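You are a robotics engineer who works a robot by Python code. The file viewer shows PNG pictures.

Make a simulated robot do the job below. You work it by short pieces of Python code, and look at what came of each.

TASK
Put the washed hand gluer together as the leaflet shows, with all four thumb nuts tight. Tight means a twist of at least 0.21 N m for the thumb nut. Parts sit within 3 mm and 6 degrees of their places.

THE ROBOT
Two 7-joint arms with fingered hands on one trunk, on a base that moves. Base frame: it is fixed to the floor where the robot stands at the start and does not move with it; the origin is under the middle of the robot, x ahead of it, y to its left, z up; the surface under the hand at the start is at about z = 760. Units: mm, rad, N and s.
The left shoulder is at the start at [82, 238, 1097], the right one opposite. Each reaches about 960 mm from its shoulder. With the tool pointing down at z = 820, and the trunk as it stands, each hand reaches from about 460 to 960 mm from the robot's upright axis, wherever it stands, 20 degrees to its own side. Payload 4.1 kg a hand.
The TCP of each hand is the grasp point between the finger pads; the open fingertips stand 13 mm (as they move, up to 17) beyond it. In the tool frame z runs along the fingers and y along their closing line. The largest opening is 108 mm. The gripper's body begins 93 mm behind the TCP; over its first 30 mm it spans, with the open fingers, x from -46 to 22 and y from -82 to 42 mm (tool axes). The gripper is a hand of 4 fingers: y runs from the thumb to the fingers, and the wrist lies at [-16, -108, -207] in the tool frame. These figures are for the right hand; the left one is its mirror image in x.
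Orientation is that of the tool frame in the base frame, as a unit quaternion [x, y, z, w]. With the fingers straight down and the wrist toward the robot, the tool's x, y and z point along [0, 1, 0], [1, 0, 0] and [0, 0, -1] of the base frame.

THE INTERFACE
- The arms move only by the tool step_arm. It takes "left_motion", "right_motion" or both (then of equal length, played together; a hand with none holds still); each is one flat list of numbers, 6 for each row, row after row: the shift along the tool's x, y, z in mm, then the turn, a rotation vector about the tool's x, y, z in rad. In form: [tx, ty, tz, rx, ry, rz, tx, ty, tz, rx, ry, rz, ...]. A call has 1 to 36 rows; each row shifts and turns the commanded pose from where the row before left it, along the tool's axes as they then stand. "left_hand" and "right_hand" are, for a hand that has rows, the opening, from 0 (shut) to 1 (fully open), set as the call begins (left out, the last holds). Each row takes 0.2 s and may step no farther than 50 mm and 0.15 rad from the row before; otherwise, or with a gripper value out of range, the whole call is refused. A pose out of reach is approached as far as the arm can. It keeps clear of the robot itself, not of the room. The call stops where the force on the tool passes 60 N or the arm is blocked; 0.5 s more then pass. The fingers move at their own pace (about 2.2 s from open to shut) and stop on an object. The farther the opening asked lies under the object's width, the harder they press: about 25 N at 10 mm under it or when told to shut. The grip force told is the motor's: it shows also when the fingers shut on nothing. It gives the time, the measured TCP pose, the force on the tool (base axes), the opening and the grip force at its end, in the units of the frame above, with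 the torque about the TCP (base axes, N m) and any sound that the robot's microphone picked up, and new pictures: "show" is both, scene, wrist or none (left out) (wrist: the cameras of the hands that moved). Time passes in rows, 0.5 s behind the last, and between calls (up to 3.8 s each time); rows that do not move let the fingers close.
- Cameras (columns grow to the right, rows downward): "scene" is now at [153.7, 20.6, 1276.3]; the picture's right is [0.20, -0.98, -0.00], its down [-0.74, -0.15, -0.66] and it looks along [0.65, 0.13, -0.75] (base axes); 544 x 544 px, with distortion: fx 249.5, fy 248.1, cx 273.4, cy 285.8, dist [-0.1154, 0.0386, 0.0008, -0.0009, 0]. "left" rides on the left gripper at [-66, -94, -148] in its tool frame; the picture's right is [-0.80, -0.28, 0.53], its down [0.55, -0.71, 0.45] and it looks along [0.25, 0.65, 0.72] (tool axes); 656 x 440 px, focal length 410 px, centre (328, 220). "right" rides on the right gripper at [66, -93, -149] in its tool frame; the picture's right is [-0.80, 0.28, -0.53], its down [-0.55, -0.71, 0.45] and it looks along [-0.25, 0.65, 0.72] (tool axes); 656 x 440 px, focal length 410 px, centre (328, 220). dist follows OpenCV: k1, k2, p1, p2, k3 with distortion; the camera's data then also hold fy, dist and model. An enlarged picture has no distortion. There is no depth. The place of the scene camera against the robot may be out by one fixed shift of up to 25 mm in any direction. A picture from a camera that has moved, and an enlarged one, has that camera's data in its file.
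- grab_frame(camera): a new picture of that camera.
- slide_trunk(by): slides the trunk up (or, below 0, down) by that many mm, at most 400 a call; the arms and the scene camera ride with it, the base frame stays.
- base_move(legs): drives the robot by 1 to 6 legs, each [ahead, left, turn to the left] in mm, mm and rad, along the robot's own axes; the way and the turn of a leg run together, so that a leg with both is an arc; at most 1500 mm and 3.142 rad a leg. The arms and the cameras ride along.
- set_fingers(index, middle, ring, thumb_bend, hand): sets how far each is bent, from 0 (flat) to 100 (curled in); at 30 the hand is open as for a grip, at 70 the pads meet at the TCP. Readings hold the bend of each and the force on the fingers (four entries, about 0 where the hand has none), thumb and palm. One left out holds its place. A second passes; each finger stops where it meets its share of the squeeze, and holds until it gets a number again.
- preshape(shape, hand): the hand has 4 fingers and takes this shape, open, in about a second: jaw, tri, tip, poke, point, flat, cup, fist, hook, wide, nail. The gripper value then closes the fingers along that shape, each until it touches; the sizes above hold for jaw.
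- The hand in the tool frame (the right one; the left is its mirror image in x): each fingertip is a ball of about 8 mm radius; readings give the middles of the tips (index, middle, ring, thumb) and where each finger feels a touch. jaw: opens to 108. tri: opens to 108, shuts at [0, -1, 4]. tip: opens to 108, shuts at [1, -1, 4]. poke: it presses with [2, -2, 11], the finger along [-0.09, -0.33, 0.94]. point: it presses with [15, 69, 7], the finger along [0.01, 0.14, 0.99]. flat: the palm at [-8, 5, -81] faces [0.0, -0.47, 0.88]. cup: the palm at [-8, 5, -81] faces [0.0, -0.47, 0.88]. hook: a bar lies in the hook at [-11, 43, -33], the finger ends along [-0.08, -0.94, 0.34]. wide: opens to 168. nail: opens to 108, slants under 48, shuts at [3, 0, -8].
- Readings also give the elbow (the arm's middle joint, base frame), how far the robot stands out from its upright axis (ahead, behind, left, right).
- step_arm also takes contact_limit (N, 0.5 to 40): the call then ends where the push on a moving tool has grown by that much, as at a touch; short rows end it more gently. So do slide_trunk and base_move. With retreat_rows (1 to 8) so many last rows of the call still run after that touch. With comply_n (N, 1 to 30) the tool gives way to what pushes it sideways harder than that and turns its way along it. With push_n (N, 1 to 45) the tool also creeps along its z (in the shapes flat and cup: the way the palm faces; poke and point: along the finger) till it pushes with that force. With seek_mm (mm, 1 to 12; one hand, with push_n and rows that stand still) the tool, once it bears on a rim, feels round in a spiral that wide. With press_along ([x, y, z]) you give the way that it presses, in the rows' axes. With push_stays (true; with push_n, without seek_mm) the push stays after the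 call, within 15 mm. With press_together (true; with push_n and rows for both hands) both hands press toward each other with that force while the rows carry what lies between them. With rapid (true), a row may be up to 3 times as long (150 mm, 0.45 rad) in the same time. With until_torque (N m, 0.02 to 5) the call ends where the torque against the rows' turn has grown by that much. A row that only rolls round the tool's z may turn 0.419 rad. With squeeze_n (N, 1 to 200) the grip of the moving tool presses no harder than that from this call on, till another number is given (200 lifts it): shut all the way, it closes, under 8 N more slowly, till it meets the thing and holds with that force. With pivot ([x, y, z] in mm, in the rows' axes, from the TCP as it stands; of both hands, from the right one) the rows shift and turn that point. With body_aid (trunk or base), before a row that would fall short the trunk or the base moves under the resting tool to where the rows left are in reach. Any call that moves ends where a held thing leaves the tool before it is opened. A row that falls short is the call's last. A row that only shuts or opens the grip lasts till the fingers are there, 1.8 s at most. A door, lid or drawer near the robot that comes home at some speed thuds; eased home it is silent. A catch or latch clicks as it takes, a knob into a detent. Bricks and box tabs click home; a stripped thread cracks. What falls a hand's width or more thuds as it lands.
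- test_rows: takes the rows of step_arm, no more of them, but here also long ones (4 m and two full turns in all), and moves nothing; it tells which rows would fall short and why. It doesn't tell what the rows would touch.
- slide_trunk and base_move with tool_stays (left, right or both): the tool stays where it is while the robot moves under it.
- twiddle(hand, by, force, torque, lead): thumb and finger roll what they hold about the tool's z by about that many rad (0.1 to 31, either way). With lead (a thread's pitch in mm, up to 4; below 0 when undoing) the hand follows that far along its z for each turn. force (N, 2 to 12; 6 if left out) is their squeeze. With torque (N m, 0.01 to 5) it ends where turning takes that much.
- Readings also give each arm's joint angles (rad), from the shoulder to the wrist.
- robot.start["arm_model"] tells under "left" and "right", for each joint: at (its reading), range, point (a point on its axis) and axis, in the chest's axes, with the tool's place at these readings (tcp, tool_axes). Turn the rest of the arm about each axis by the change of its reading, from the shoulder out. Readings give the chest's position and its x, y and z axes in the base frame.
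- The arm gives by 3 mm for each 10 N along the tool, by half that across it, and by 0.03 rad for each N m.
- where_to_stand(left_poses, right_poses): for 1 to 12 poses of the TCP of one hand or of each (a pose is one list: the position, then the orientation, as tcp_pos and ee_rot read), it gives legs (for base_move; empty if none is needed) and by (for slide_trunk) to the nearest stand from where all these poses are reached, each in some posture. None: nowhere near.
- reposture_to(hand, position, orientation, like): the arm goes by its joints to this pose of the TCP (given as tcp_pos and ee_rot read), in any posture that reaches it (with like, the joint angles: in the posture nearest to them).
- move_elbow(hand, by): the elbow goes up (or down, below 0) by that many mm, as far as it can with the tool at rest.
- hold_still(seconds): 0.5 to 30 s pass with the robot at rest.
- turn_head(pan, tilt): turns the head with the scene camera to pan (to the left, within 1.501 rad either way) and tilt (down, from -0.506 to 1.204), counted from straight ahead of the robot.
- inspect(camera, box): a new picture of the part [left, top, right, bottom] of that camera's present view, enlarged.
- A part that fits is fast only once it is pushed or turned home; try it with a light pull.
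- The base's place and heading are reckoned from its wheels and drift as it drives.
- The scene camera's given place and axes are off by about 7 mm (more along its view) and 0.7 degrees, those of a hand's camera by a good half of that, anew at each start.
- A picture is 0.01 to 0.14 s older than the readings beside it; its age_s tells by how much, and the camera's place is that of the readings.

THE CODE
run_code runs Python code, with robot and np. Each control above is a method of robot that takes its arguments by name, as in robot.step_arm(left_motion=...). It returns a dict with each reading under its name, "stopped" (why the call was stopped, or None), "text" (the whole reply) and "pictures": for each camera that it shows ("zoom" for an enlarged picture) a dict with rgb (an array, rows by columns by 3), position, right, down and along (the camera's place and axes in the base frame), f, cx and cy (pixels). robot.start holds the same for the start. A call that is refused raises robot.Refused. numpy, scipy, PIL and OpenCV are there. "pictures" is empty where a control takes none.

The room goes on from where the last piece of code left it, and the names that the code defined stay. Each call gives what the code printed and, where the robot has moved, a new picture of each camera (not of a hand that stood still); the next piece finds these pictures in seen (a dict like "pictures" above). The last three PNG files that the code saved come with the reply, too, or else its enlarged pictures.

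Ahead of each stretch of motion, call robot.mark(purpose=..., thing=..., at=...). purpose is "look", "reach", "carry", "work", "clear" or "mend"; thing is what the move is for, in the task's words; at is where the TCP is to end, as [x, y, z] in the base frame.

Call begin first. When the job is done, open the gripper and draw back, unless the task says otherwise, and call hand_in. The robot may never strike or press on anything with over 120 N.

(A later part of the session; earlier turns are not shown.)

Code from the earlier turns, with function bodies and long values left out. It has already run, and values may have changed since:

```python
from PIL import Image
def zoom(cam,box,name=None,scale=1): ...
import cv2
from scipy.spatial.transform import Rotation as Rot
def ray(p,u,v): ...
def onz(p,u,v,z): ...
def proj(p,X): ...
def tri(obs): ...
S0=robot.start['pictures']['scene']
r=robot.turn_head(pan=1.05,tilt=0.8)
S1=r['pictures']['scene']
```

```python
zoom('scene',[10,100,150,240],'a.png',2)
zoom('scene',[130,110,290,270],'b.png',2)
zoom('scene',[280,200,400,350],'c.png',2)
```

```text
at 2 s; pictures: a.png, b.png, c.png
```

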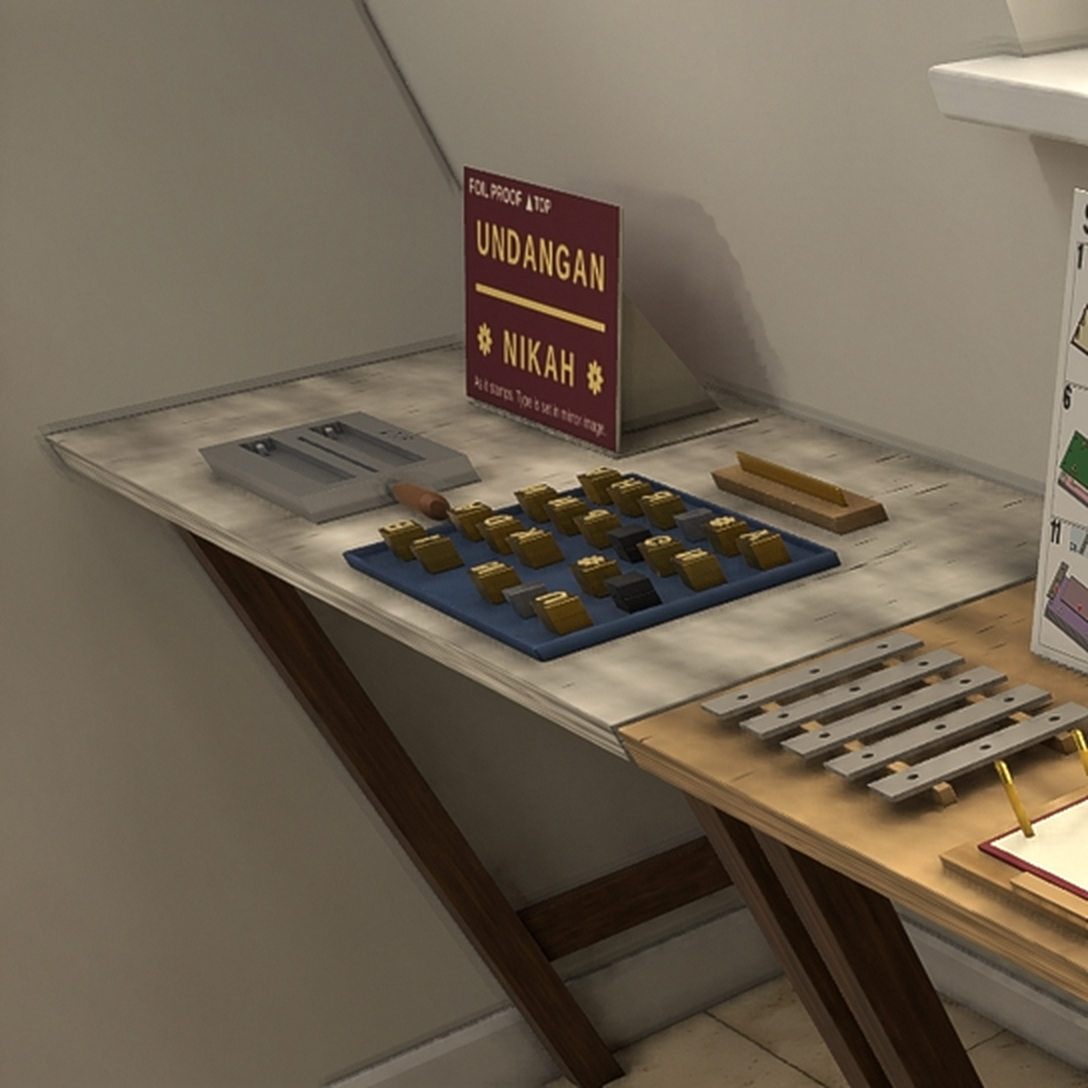

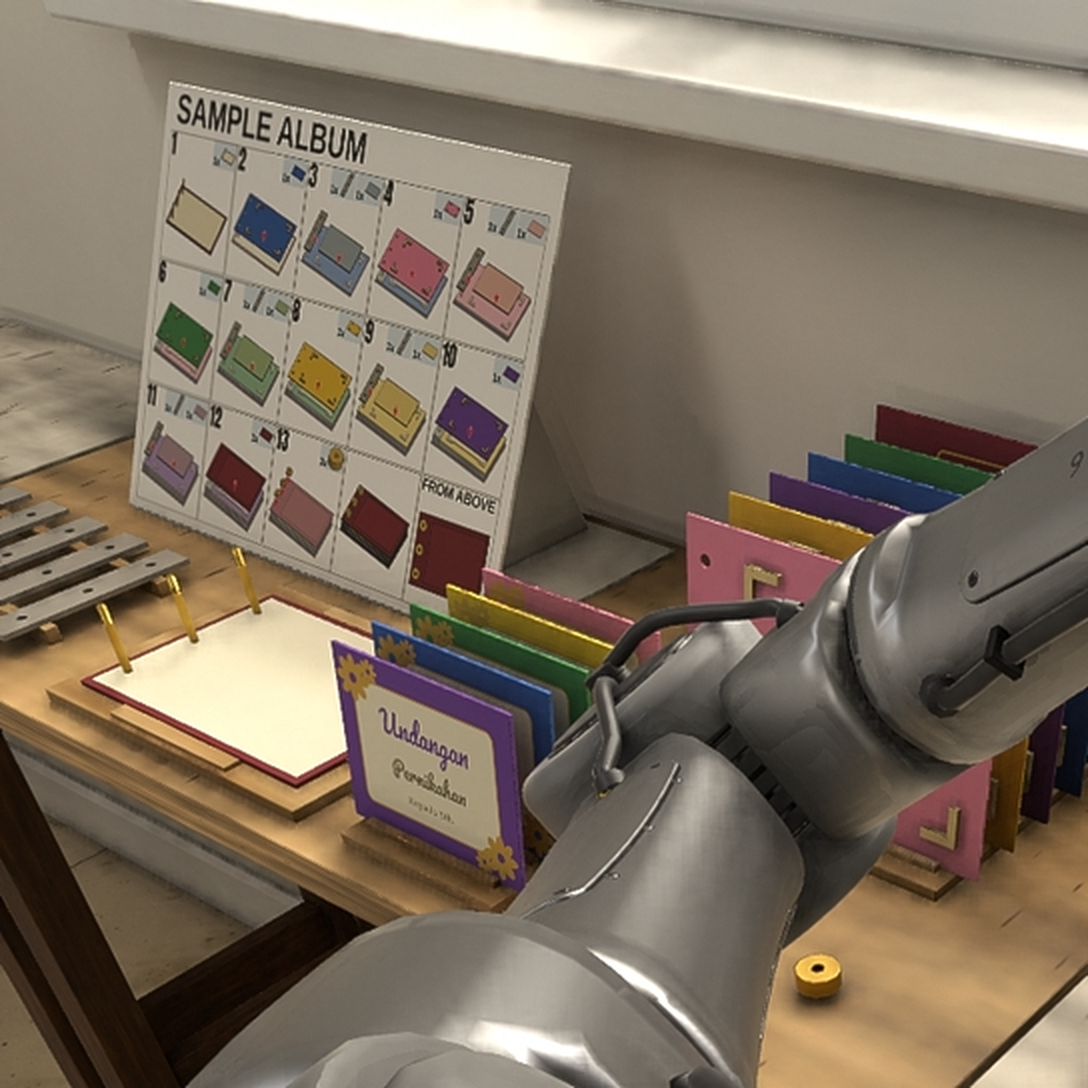

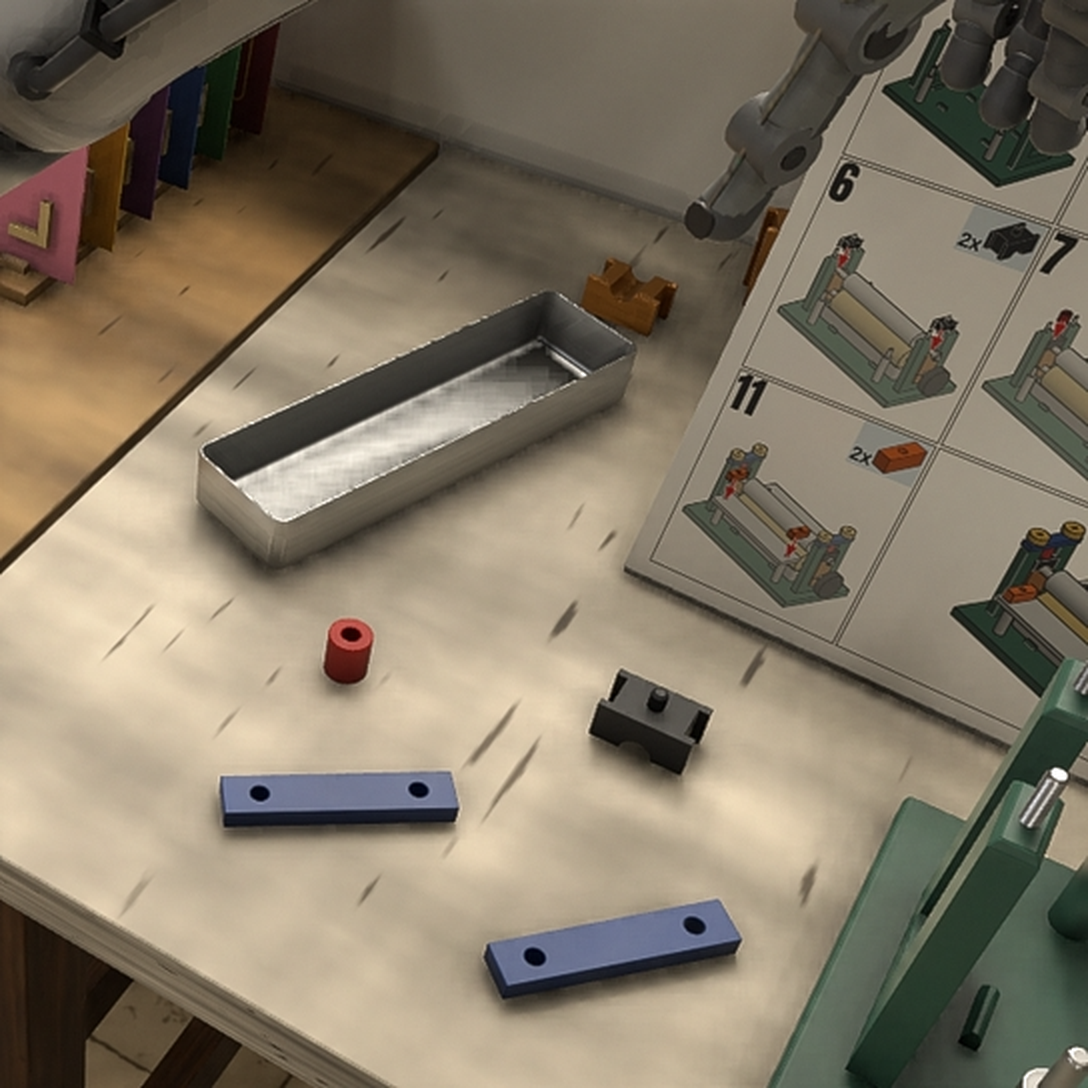

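```python
import pickle,os
DB={}
LAST={'r':r}
def Z(key,cam,box,show=None,scale=2):
    rr=robot.inspect(camera=cam,box=[int(b) for b in box])
    p=rr['pictures']['zoom'];p['cam']=cam;p['scale']=scale;p['state']={k:v for k,v in LAST['r'].items() if k not in('pictures','text')}
    DB[key]=p
    if show:
        im=Image.fromarray(p['rgb']);im=im.resize((int(im.width*scale),int(im.height*scale)),Image.LANCZOS);im.save(show)
    return p
def ob(key,u,v):
    p=DB[key];s=p['scale'];return (p,(u+.5)/s-.5,(v+.5)/s-.5)
Z('s1_gl','scene',[360,280,460,380],'a.png')
Z('s1_gr','scene',[444,340,544,450],'b.png')
Z('s1_left','scene',[280,200,400,350])
Z('l0_a','left',[500,200,656,400],'c.png',1.6)
Z('r0_a','right',[40,40,380,380],None,1.6)
print({k:v for k,v in DB['s1_gl'].items() if k not in('rgb','state')})
print({k:v for k,v in DB['l0_a'].items() if k not in('rgb','state')})
print({k:v for k,v in S1.items() if k not in('rgb','state')})
AM=robot.start['arm_model']
def fk(h,q,full=False):
    m=AM[h];R=np.eye(3);t=np.zeros(3);pts=[];axs=[]
    for i in range(7):
        p=np.array(m['point'][i]);a=np.array(m['axis'][i]);a=a/np.linalg.norm(a)
        pts.append(R@p+t);axs.append(R@a)
        Ri=Rot.from_rotvec(a*(q[i]-m['at'][i])).as_matrix()
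        t=t+R@(p-Ri@p);R=R@Ri
    P=R@np.array(m['tcp'])+t;T=R@np.array(m['tool_axes']).T
    return (P,T,np.array(pts),np.array(axs)) if full else (P,T)
for h in('left','right'):
    P,T,pts,axs=fk(h,r[h+'_joint angles'],True)
    C=np.array(r['chest axes']).T
    print(C@P+r['chest position'],r[h+'_tcp_pos']);print((C@pts.T).T+r['chest position'])
```

```text
{'position': array([ 106.7,   90.9, 1280.9]), 'right': array([ 0.9, -0.5, -0. ]), 'down': array([-0.4, -0.6, -0.7]), 'along': array([ 0.3,  0.6, -0.7]), 'f': 1204.0, 'cx': -424.3, 'cy': 42.1, 'age_s': 0.122, 'cam': 'scene', 'scale': 2}
{'position': array([ 437.8,  296.2, 1160.4]), 'right': array([-0.3, -0.8, -0.5]), 'down': array([-0.7,  0.5, -0.4]), 'along': array([ 0.6,  0.2, -0.7]), 'f': 902.6, 'cx': -65.6, 'cy': 44.0, 'age_s': 0.124, 'cam': 'left', 'scale': 1.6}
{'position': array([ 106.7,   90.9, 1280.9]), 'right': array([ 0.9, -0.5, -0. ]), 'down': array([-0.4, -0.6, -0.7]), 'along': array([ 0.3,  0.6, -0.7]), 'f': 249.5, 'cx': 273.4, 'cy': 285.8, 'fy': 248.1, 'dist': array([-0.1,  0. ,  0. , -0. ,  0. ]), 'model': 'radial', 'age_s': 0.122}
[ 528.5  361.8 1014.9] [531.5, 360.9, 1011.9]
[[  71.2  166.1 1093.3]
 [  83.1  238.6 1096.7]
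 [ 127.6  336.8 1056.8]
 [ 257.5  560.7  980.7]
 [ 315.3  499.  1051.5]
 [ 420.   377.9 1221.8]
 [ 453.2  378.  1177.9]]
[ 653.4 -153.1 1064.6] [656.5, -152.6, 1061.5]
[[  71.2 -165.2 1093.4]
 [  92.9 -232.6 1113.3]
 [ 178.7 -306.4 1132.7]
 [ 396.9 -455.1 1188.7]
 [ 474.5 -388.3 1229.4]
 [ 544.5 -169.3 1271.2]
 [ 577.8 -169.2 1227.4]]
at 2 s; pictures: a.png, b.png, c.png
```

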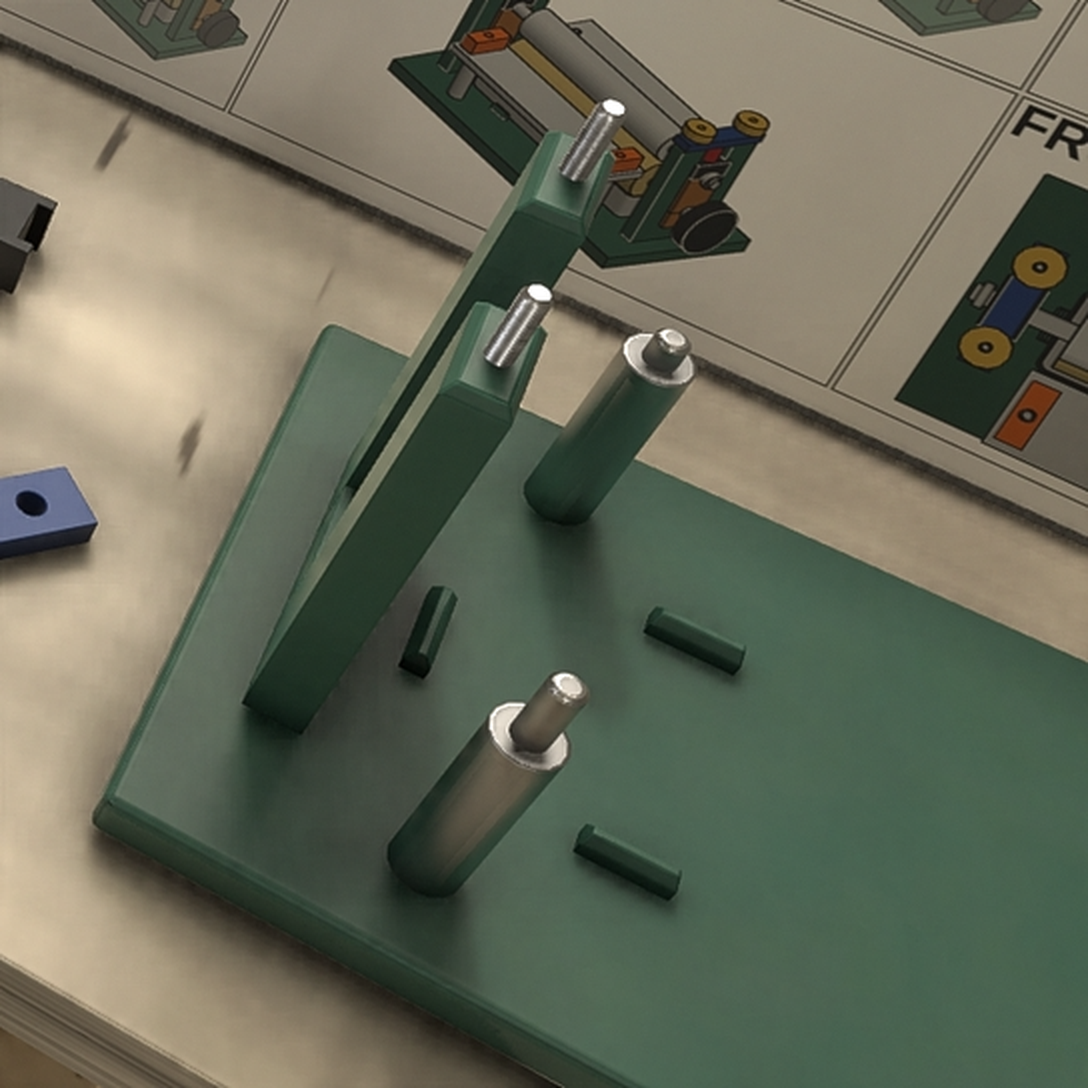

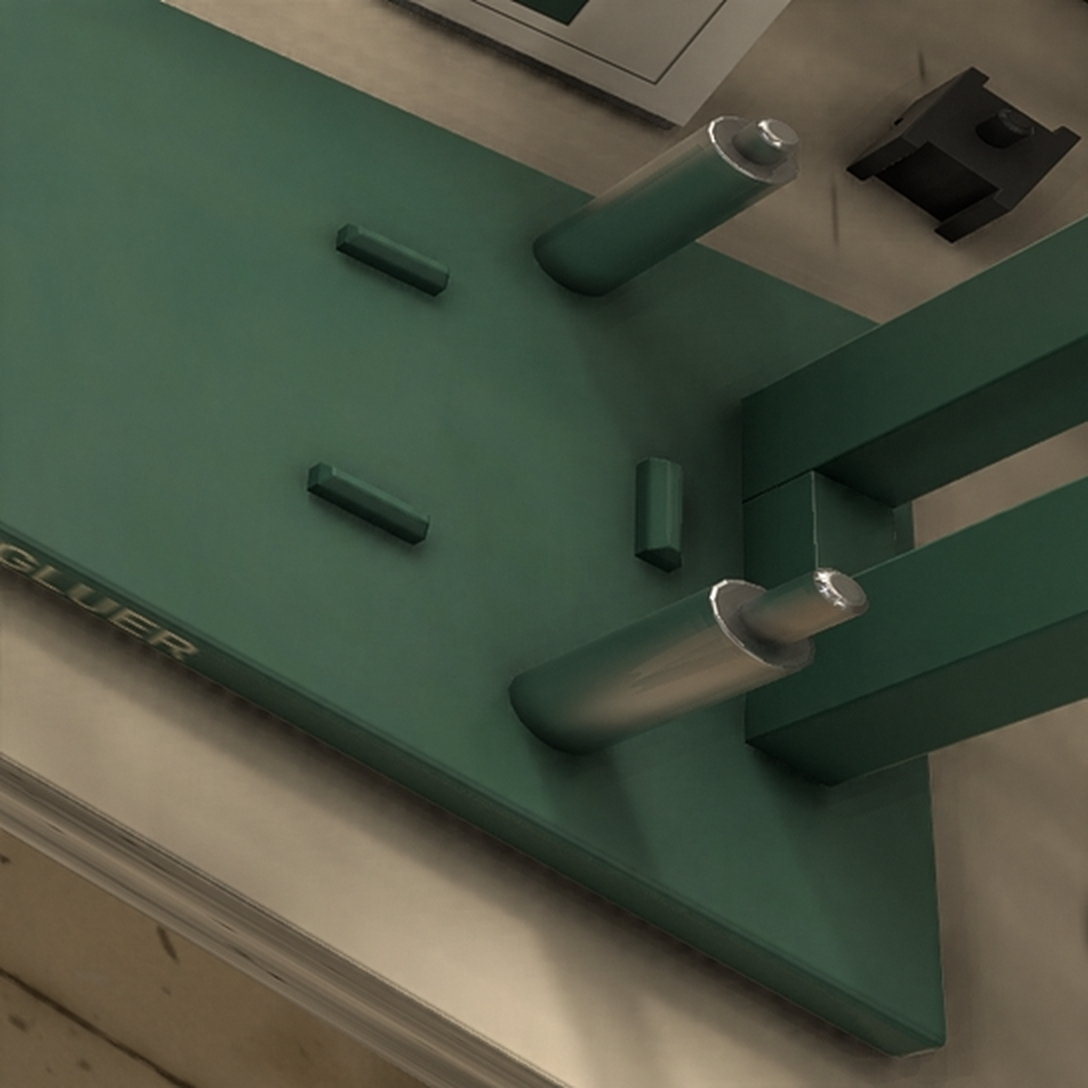

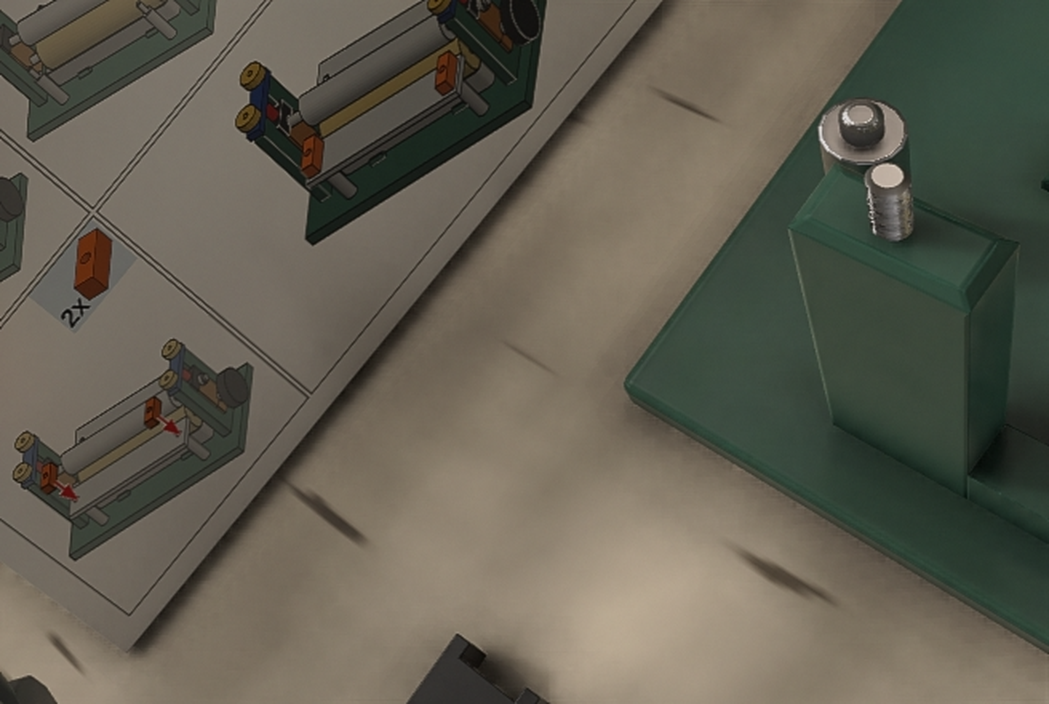

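```python
print('stud LB',tri([ob('s1_gl',614,106),ob('l0_a',887,176)]))
print('pin LB',tri([ob('s1_gl',673,340),ob('l0_a',861,113)]))
print('base BL top',tri([ob('s1_gl',329,325),ob('l0_a',626,383)]))
print('leaf BL',tri([ob('s1_left',626,570),ob('l0_a',131,652)]))
print('black R',tri([ob('s1_gr',1014,120),ob('r0_a',185,361)]))
def vert(key,top,foot,zf):
    F=onz(*ob(key,*foot),zf);o,d=ray(*ob(key,*top));s=((F-o)[:2]@d[:2])/(d[:2]@d[:2]);return F,o+s*d
for z in (760,):
  print('FL',onz(*ob('s1_gl',96,826),z),'FR',onz(*ob('s1_gr',900,1056),z))
  print('top: FL',onz(*ob('s1_gl',108,798),z+12),'FR',onz(*ob('s1_gr',943,1043),z+12),'BL',onz(*ob('s1_gl',329,325),z+12))
  print('pinLF',vert('s1_gl',(568,686),(426,860),z+12));print('pinLB',vert('s1_gl',(673,340),(559,492),z+12))
  print('pinRF',vert('s1_gr',(842,590),(560,712),z+12));print('pinRB',vert('s1_gr',(777,132),(576,262),z+12))
  print('postLF',vert('s1_gl',(440,397),(244,703),z+12),vert('s1_gl',(508,425),(301,733),z+12))
  print('postR',[onz(*ob('s1_gr',*a),z+12) for a in[(741,400),(743,501),(746,740),(831,787)]])
zoom('scene',[380,130,544,330],'a.png',2)
```

```text
stud LB (array([525.4, 237.9, 925.7]), [4.572737497147453, 4.572737497147556])
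pin LB (array([566.9, 215.1, 847.8]), [4.610892631903765, 4.610892631903596])
base BL top (array([561.7, 280.3, 786.2]), [4.03295971604823, 4.032959716048197])
leaf BL (array([561.3, 423.6, 781.7]), [3.142455706780803, 3.1424557067810572])
black R (array([764.9,   5.9, 795.9]), [3.568482901327055, 3.568482901326924])
FL [426.  211.6 760. ] FR [560.4 -78.2 760. ]
top: FL [426.  212.4 772. ] FR [559.4 -77.4 772. ] BL [577.8 282.7 772. ]
pinLF (array([476.6, 166. , 772. ]), array([476.6, 166. , 847.6]))
pinLB (array([585.7, 216.6, 772. ]), array([585.9, 216.1, 834.4]))
pinRF (array([557.8, -10.7, 772. ]), array([557.9, -10.6, 847.2]))
pinRB (array([666. ,  39.5, 772. ]), array([666. ,  39.8, 835.5]))
postLF (array([471.5, 214.1, 772. ]), array([471.6, 213.8, 891.9])) (array([477., 202., 772.]), array([476.9, 202.3, 892.6]))
postR [array([663.2,   3.3, 772. ]), array([638.5,  -8.2, 772. ]), array([585.4, -32.6, 772. ]), array([590.7, -45.5, 772. ])]
at 2 s; pictures: a.png
```

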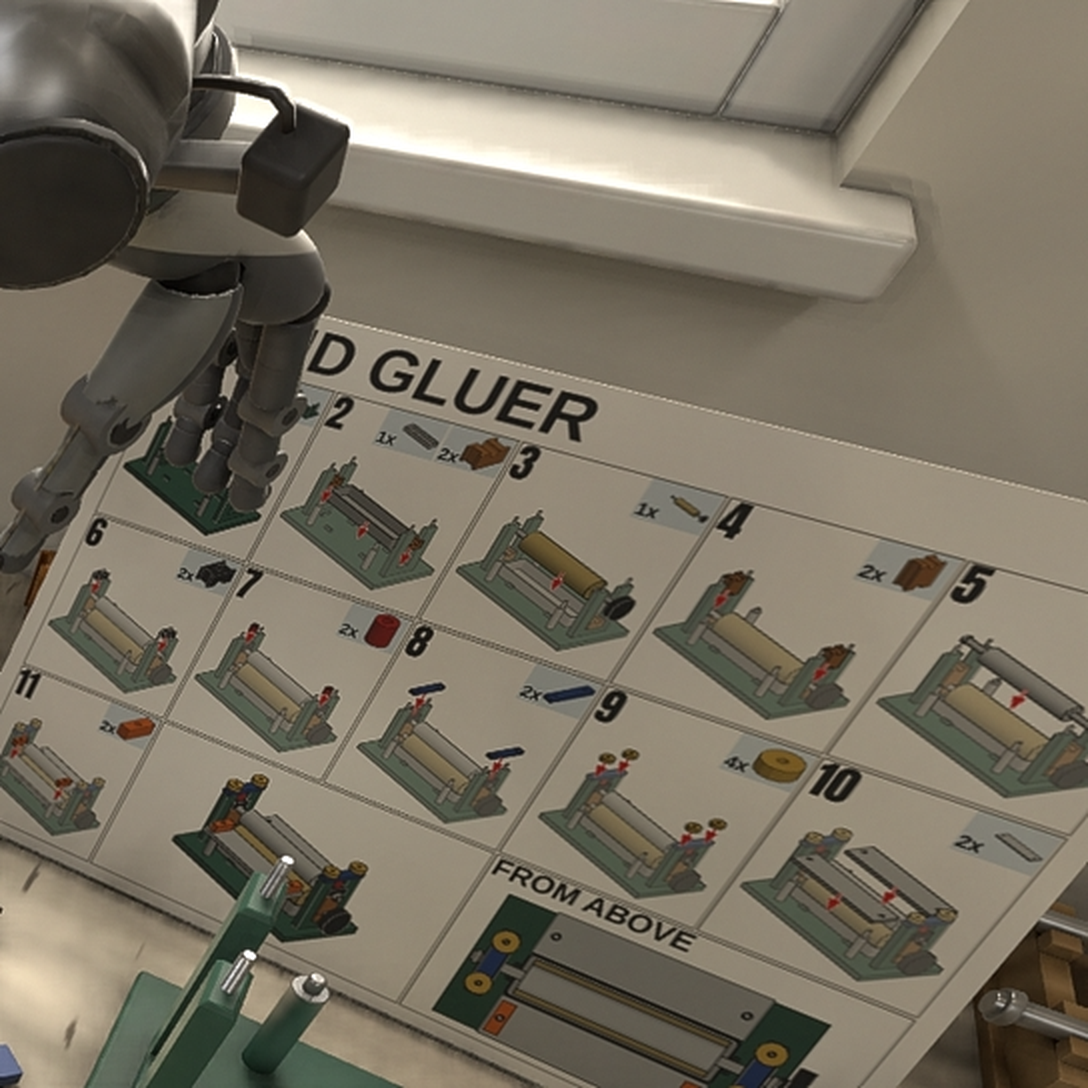

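```python
from scipy.optimize import least_squares
import time
def Rz(a):return Rot.from_rotvec([0,0,a]).as_matrix()
def Ry(a):return Rot.from_rotvec([0,a,0]).as_matrix()
def Rx(a):return Rot.from_rotvec([a,0,0]).as_matrix()
RD=np.array([[0,1,0],[1,0,0],[0,0,-1.]]).T
def ikc(h,P,T,q0,wmid=0.02,iters=60):
    lo,hi=np.array(AM[h]['range']).T;q=np.array(q0,float);mid=(lo+hi)/2;half=(hi-lo)/2
    for it in range(iters):
        p,t,pts,axs=fk(h,q,True)
        e=np.r_[(P-p)/300,Rot.from_matrix(T@t.T).as_rotvec()]
        J=np.r_[np.cross(axs,p-pts).T/300,axs.T]
        Ji=J.T@np.linalg.inv(J@J.T+1e-3*np.eye(6))
        g=-((q-mid)/half)**5*wmid*10
        dq=Ji@e+(np.eye(7)-np.linalg.pinv(J)@J)@g
        n=np.abs(dq).max()
        if n>.3:dq*=.3/n
        q=np.clip(q+dq,lo,hi)
        if n<1e-3:break
    p,t,pts,axs=fk(h,q,True)
    err=np.linalg.norm(P-p)+100*np.linalg.norm(Rot.from_matrix(T@t.T).as_rotvec())
    return q,err,np.minimum(q-lo,hi-q).min(),pts
tests=[('left',0,130,800,0),('left',0,130,800,-90),('left',0,130,930,0),('left',0,130,930,-90),('left',0,130,930,90),('left',0,-130,930,-90),('left',0,0,800,0),('left',330,376,780,0),('left',330,250,780,-20),('left',167,410,790,-90),('left',-50,370,780,0),
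('right',0,-130,800,90),('right',0,-130,930,90),('right',0,-130,930,-90),('right',0,-130,930,0),('right',0,0,900,0),('right',-60,0,840,0),('right',320,-344,810,0),('right',-70,-512,770,0),('right',140,-520,770,0)]
np.set_printoptions(precision=2)
t0=time.time()
for D,Tz in[(480,0),(480,150),(540,0),(540,100),(440,200)]:
    out=[]
    for h,a,l,z,yaw in tests:
        q,e,m,pts=ikc(h,np.array([D+a,l,z-1093-Tz]),Rz(np.radians(yaw))@RD,AM[h]['at'])
        out.append('%4.2f'%m if e<3 else ' XX ')
    print(D,Tz,' '.join(out))
print(time.time()-t0)
print(onz(S0,270,447,0),onz(S0,270,447,200),onz(S0,320,456,200),onz(S0,178,424,0),onz(S0,371,378,0))
```

```text
480 0 0.00 0.25  XX  0.21 0.00 0.45 0.15 0.91 0.94 0.52  XX   XX   XX  0.38 0.22 0.41 0.28 0.23 0.50 0.04
480 150 0.34 0.46 0.03 0.27  XX  0.53 0.34 0.86 0.88 0.58 0.29  XX   XX  0.46 0.24 0.49 0.43 0.11 0.46  XX 
540 0 0.16 0.45 0.06 0.42 0.01 0.65 0.31 0.75 0.82 0.43 0.13  XX   XX  0.35 0.40 0.58 0.42  XX  0.39  XX 
540 100 0.35 0.57 0.12 0.43  XX  0.68 0.36 0.35 0.45 0.33 0.30  XX   XX  0.42 0.40 0.60 0.50  XX  0.64  XX 
440 200 0.40 0.45 0.07 0.21  XX  0.49 0.47 0.95 0.89 0.64 0.36  XX   XX  0.48 0.18 0.46 0.39 0.32 0.38 0.00
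2.500422716140747
[309.26  66.83   0.  ] [284.88  59.59 200.  ] [ 289.8  -128.57  200.  ] [311.66 511.15   0.  ] [ 720.01 -390.54    0.  ]
at 2 s; pictures: none, as the robot has not moved
```

```python
def do(name,**k):
    r=getattr(robot,name)(**k);LAST['r']=r
    if r.get('stopped'):print('STOPPED:',r['stopped'])
    return r
robot.mark(purpose='reach',thing='the hand gluer',at=[467,452,1162])
r=do('slide_trunk',by=150)
Z('s2_gl','scene',[380,320,480,420]);Z('s2_gr','scene',[444,370,544,480])
r=do('base_move',legs=[[112,-125,0.431]])
r=do('turn_head',pan=0,tilt=0.95)
print(r['text'])
```

```text
t: 8.0
left_tcp_pos: [468.3, 446.8, 1162.0]
left_ee_rot: [0.543, 0.84, -0.002, 0.0]
left_wrist_force: [0.9, -0.3, 0.4]
left_moment: [0.02, 0.03, -0.04]
left_width: 107.8
left_finger_force: 0.1
left_shape: jaw
left_bend: [30.0, 30.0, 30.0, 30.0]
left_finger forces: [0.0, 0.0, 0.0, 0.0, 0.0, 0.1]
left_fingertips: [[-8.8, 60.9, 4.0], [10.5, 61.9, 4.3], [28.2, 60.9, -0.1], [7.4, -61.1, 2.5]]
left_joint angles: [0.585, 1.096, 0.019, 2.382, 1.136, -1.902, 0.876]
left_elbow: [136.8, 512.3, 1130.0]
right_tcp_pos: [795.4, 29.9, 1211.7]
right_ee_rot: [0.542, 0.84, -0.001, 0.001]
right_wrist_force: [1.2, 0.6, 0.5]
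right_moment: [-0.03, -0.04, -0.02]
right_width: 107.6
right_finger_force: 0.1
right_shape: jaw
right_bend: [30.0, 30.0, 30.0, 30.0]
right_finger forces: [0.0, 0.0, 0.1, 0.0, 0.0, 0.0]
right_fingertips: [[9.1, 61.1, 3.4], [-10.8, 62.5, 3.7], [-28.5, 62.0, -0.8], [-6.2, -61.2, 2.1]]
right_joint angles: [1.534, 1.026, -0.965, 1.66, -1.897, 1.531, -2.208]
right_elbow: [680.2, -352.4, 1338.2]
trunk travel left (down, up): [-749.0, 191.0]
robot x, y, heading: [132.7, -99.8, 0.426]
stands out: [738.0, 289.0, 646.0, 531.0]
chest position: [138.2, -99.5, 1241.8]
chest axes: [[0.9113, 0.4118, -0.004], [-0.4118, 0.9113, -0.0007], [0.0033, 0.0023, 1.0]]
head pan, tilt: [0.0, 0.948]
at 8 s; pictures: scene, right, left, 027_zoom.png, 028_zoom.png
```

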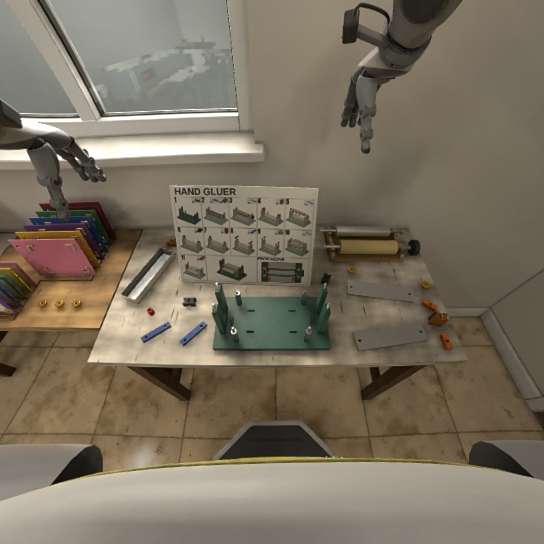

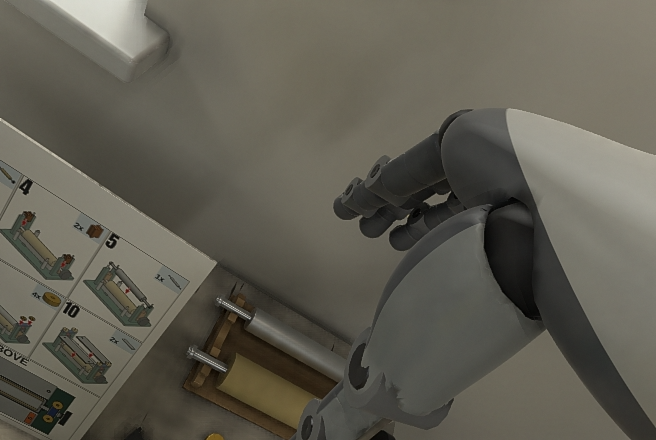

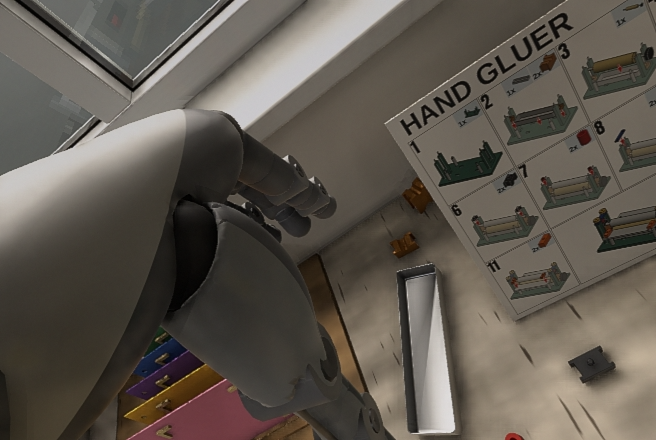

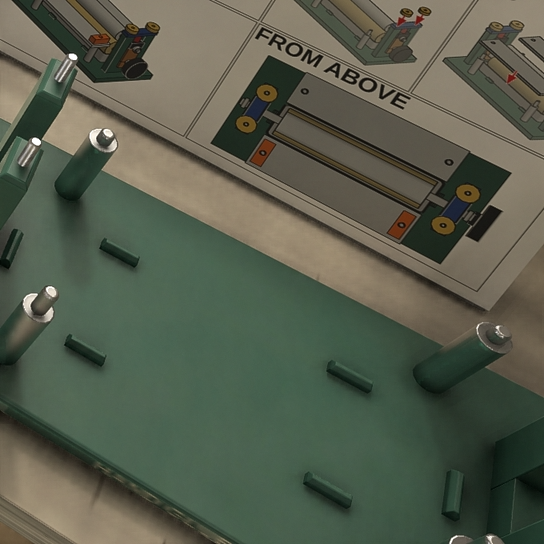

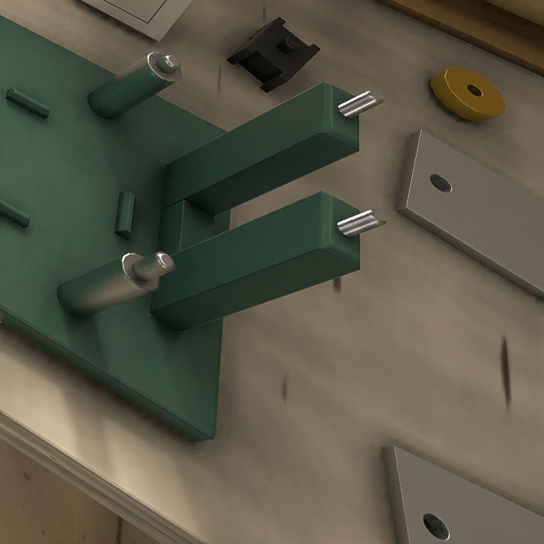

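```python
TH=0.431;WO=np.array([571.5,102.9,0]);WR=Rz(TH)
def toW(X):return WR.T@(np.array(X,float)-WO)
def toB(X):return WR@np.array(X,float)+WO
def pose(h,r=None):
    r=r or LAST['r'];return toW(r[h+'_tcp_pos']),WR.T@Rot.from_quat(r[h+'_ee_rot']).as_matrix()
Z('s3_gl','scene',[200,272,282,354],'a.png')
Z('s3_gr','scene',[262,272,344,354],'b.png')
Z('s3_tray','scene',[115,225,205,315],'c.png')
```

```text
at 8 s; pictures: a.png, b.png, c.png
```

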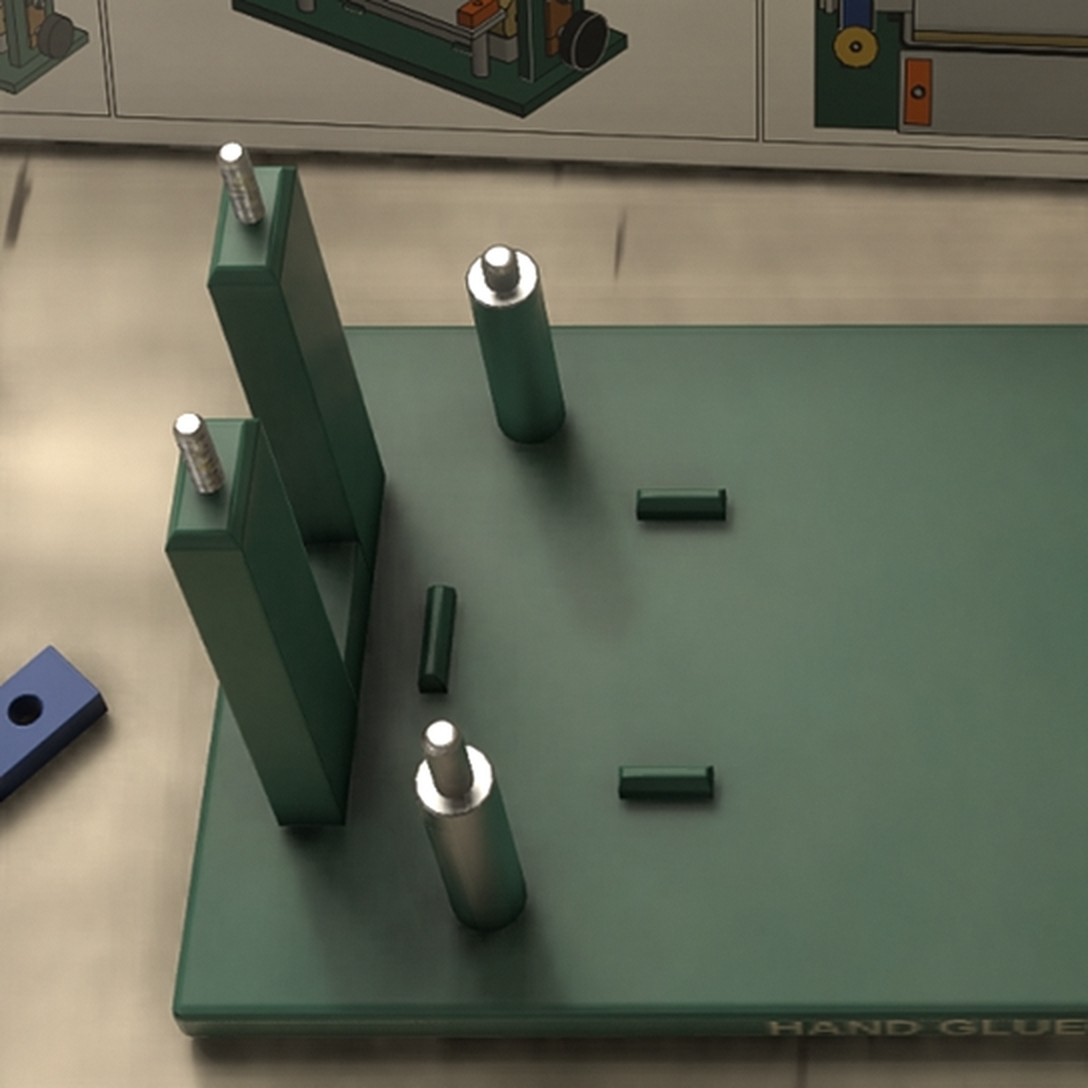

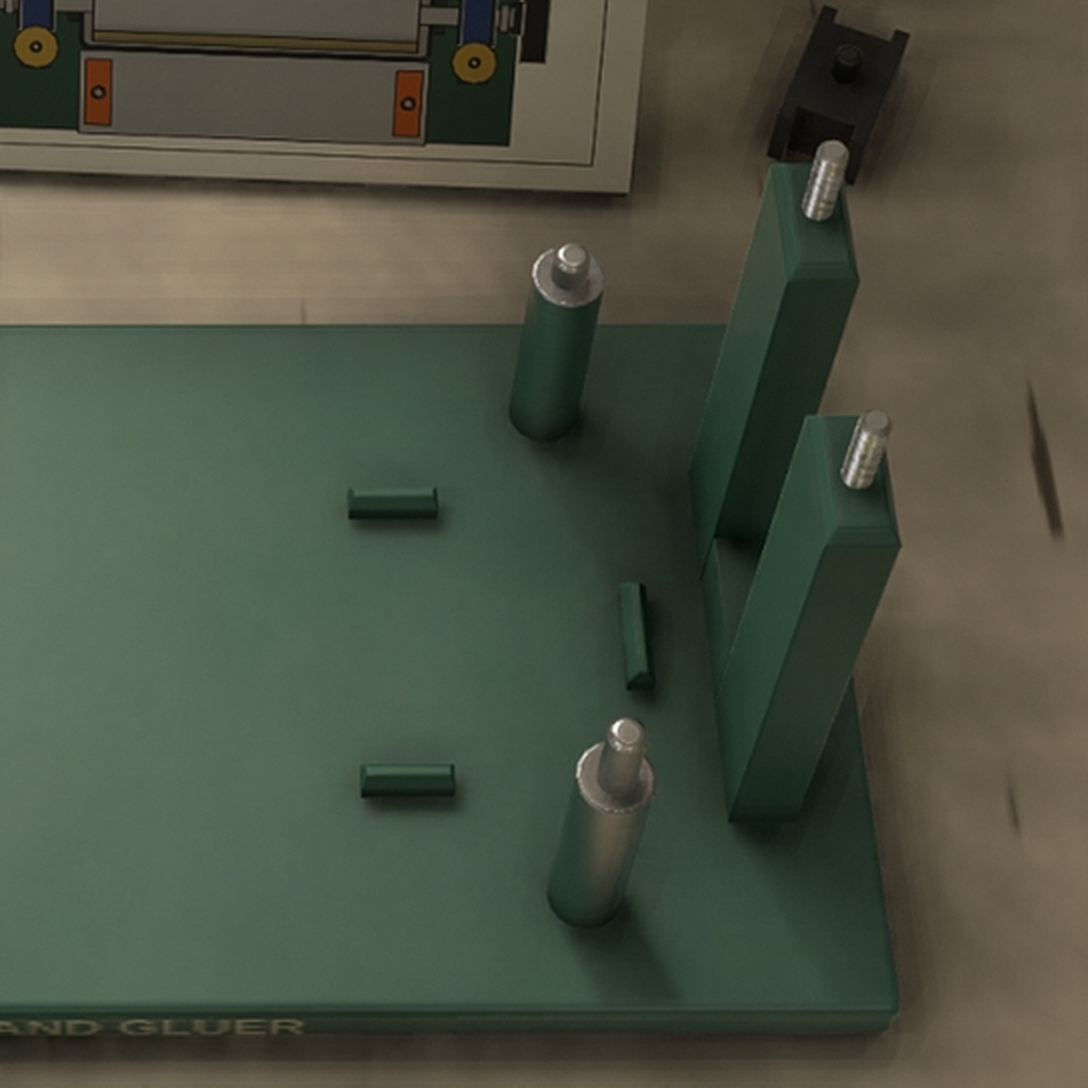

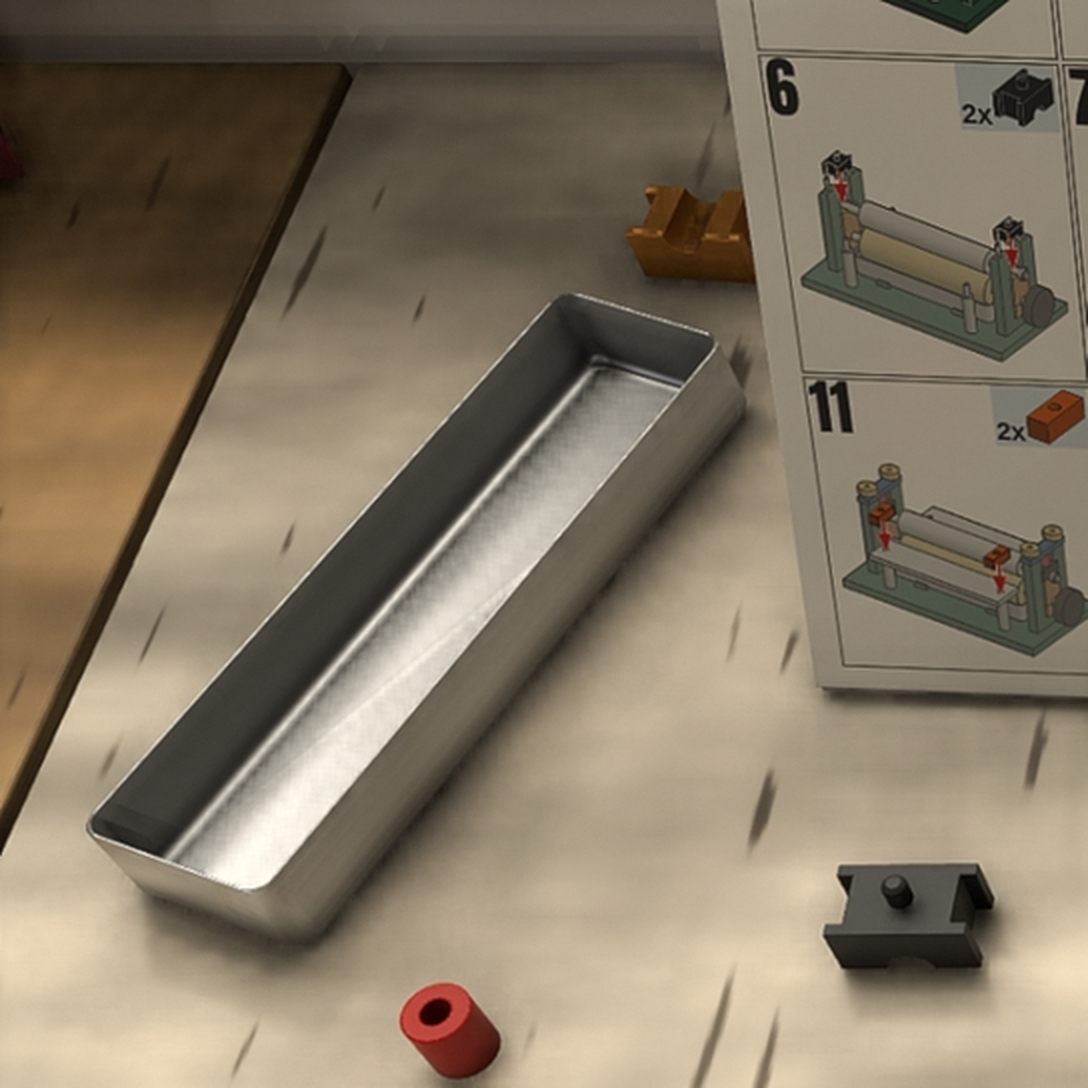

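```python
Z('l3_blk','left',[350,170,480,290],'a.png',1.6)
Z('l3_tray','left',[370,250,640,440],'b.png',1.6)
Z('s3_small','scene',[130,275,215,360],'c.png')
```

```text
at 8 s; pictures: a.png, b.png, c.png
```

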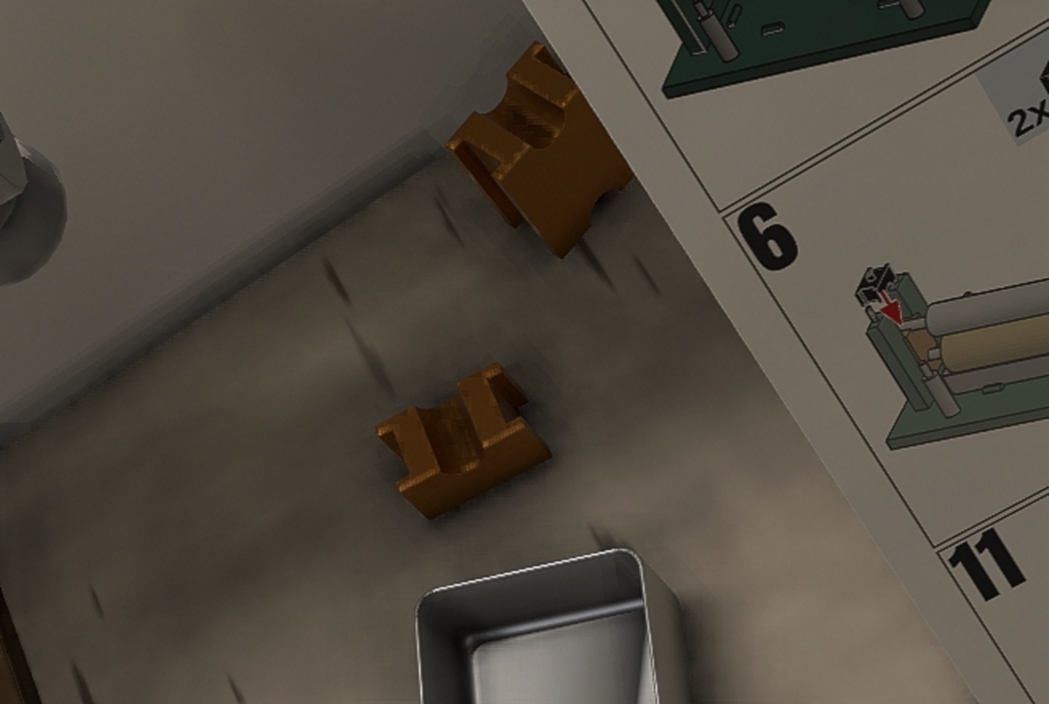

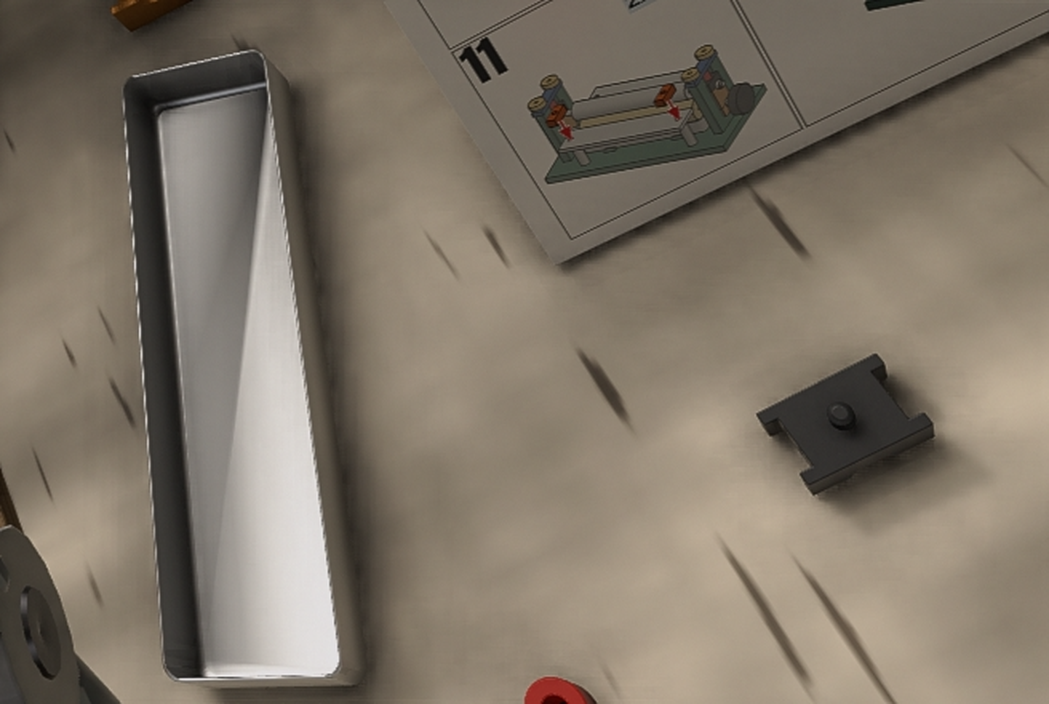

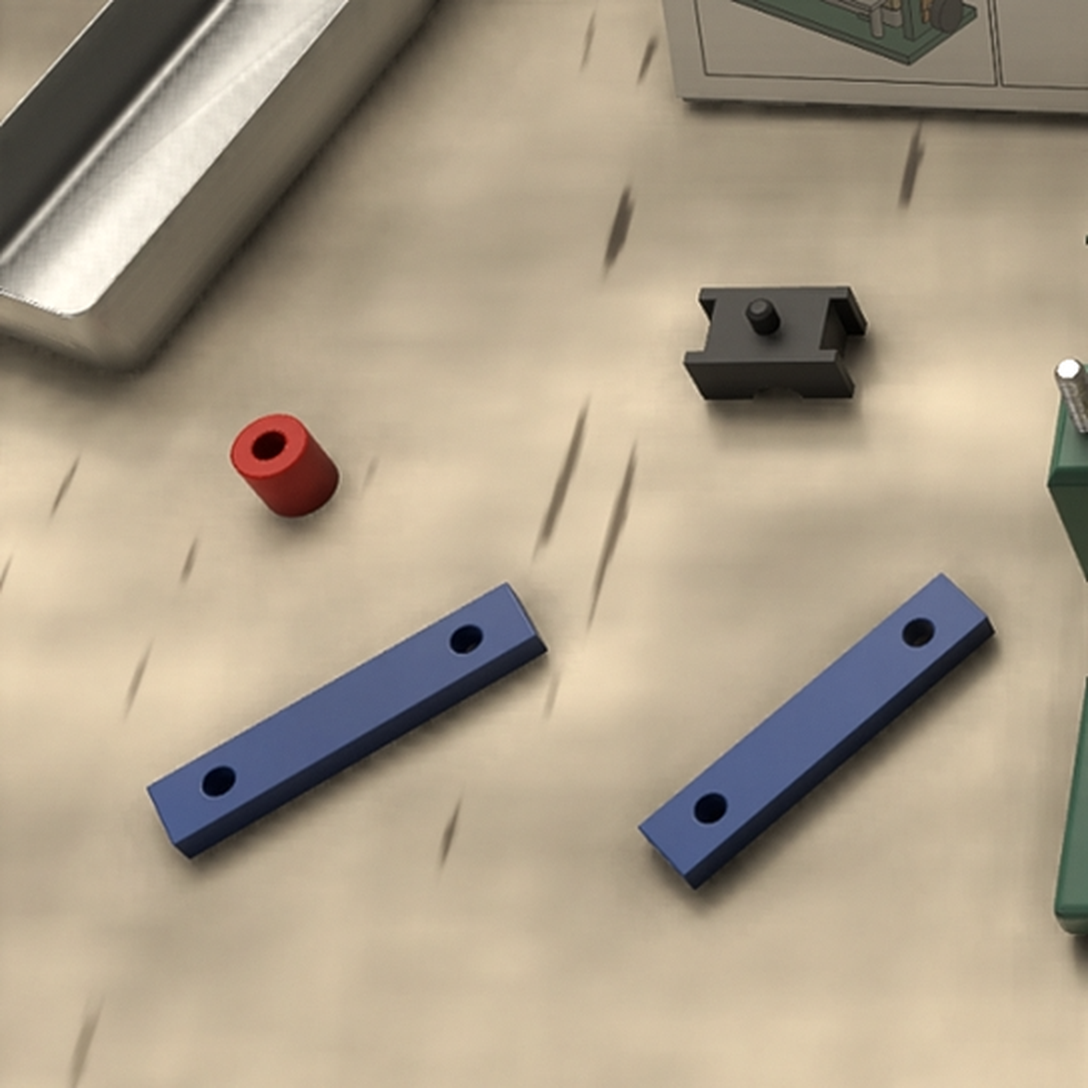

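```python
Z('s3_roll','scene',[315,200,430,305],'a.png')
Z('s3_right','scene',[345,260,470,370],'b.png')
Z('r3_roll','right',[100,250,360,440],'c.png',1.6)
```

```text
at 8 s; pictures: a.png, b.png, c.png
```

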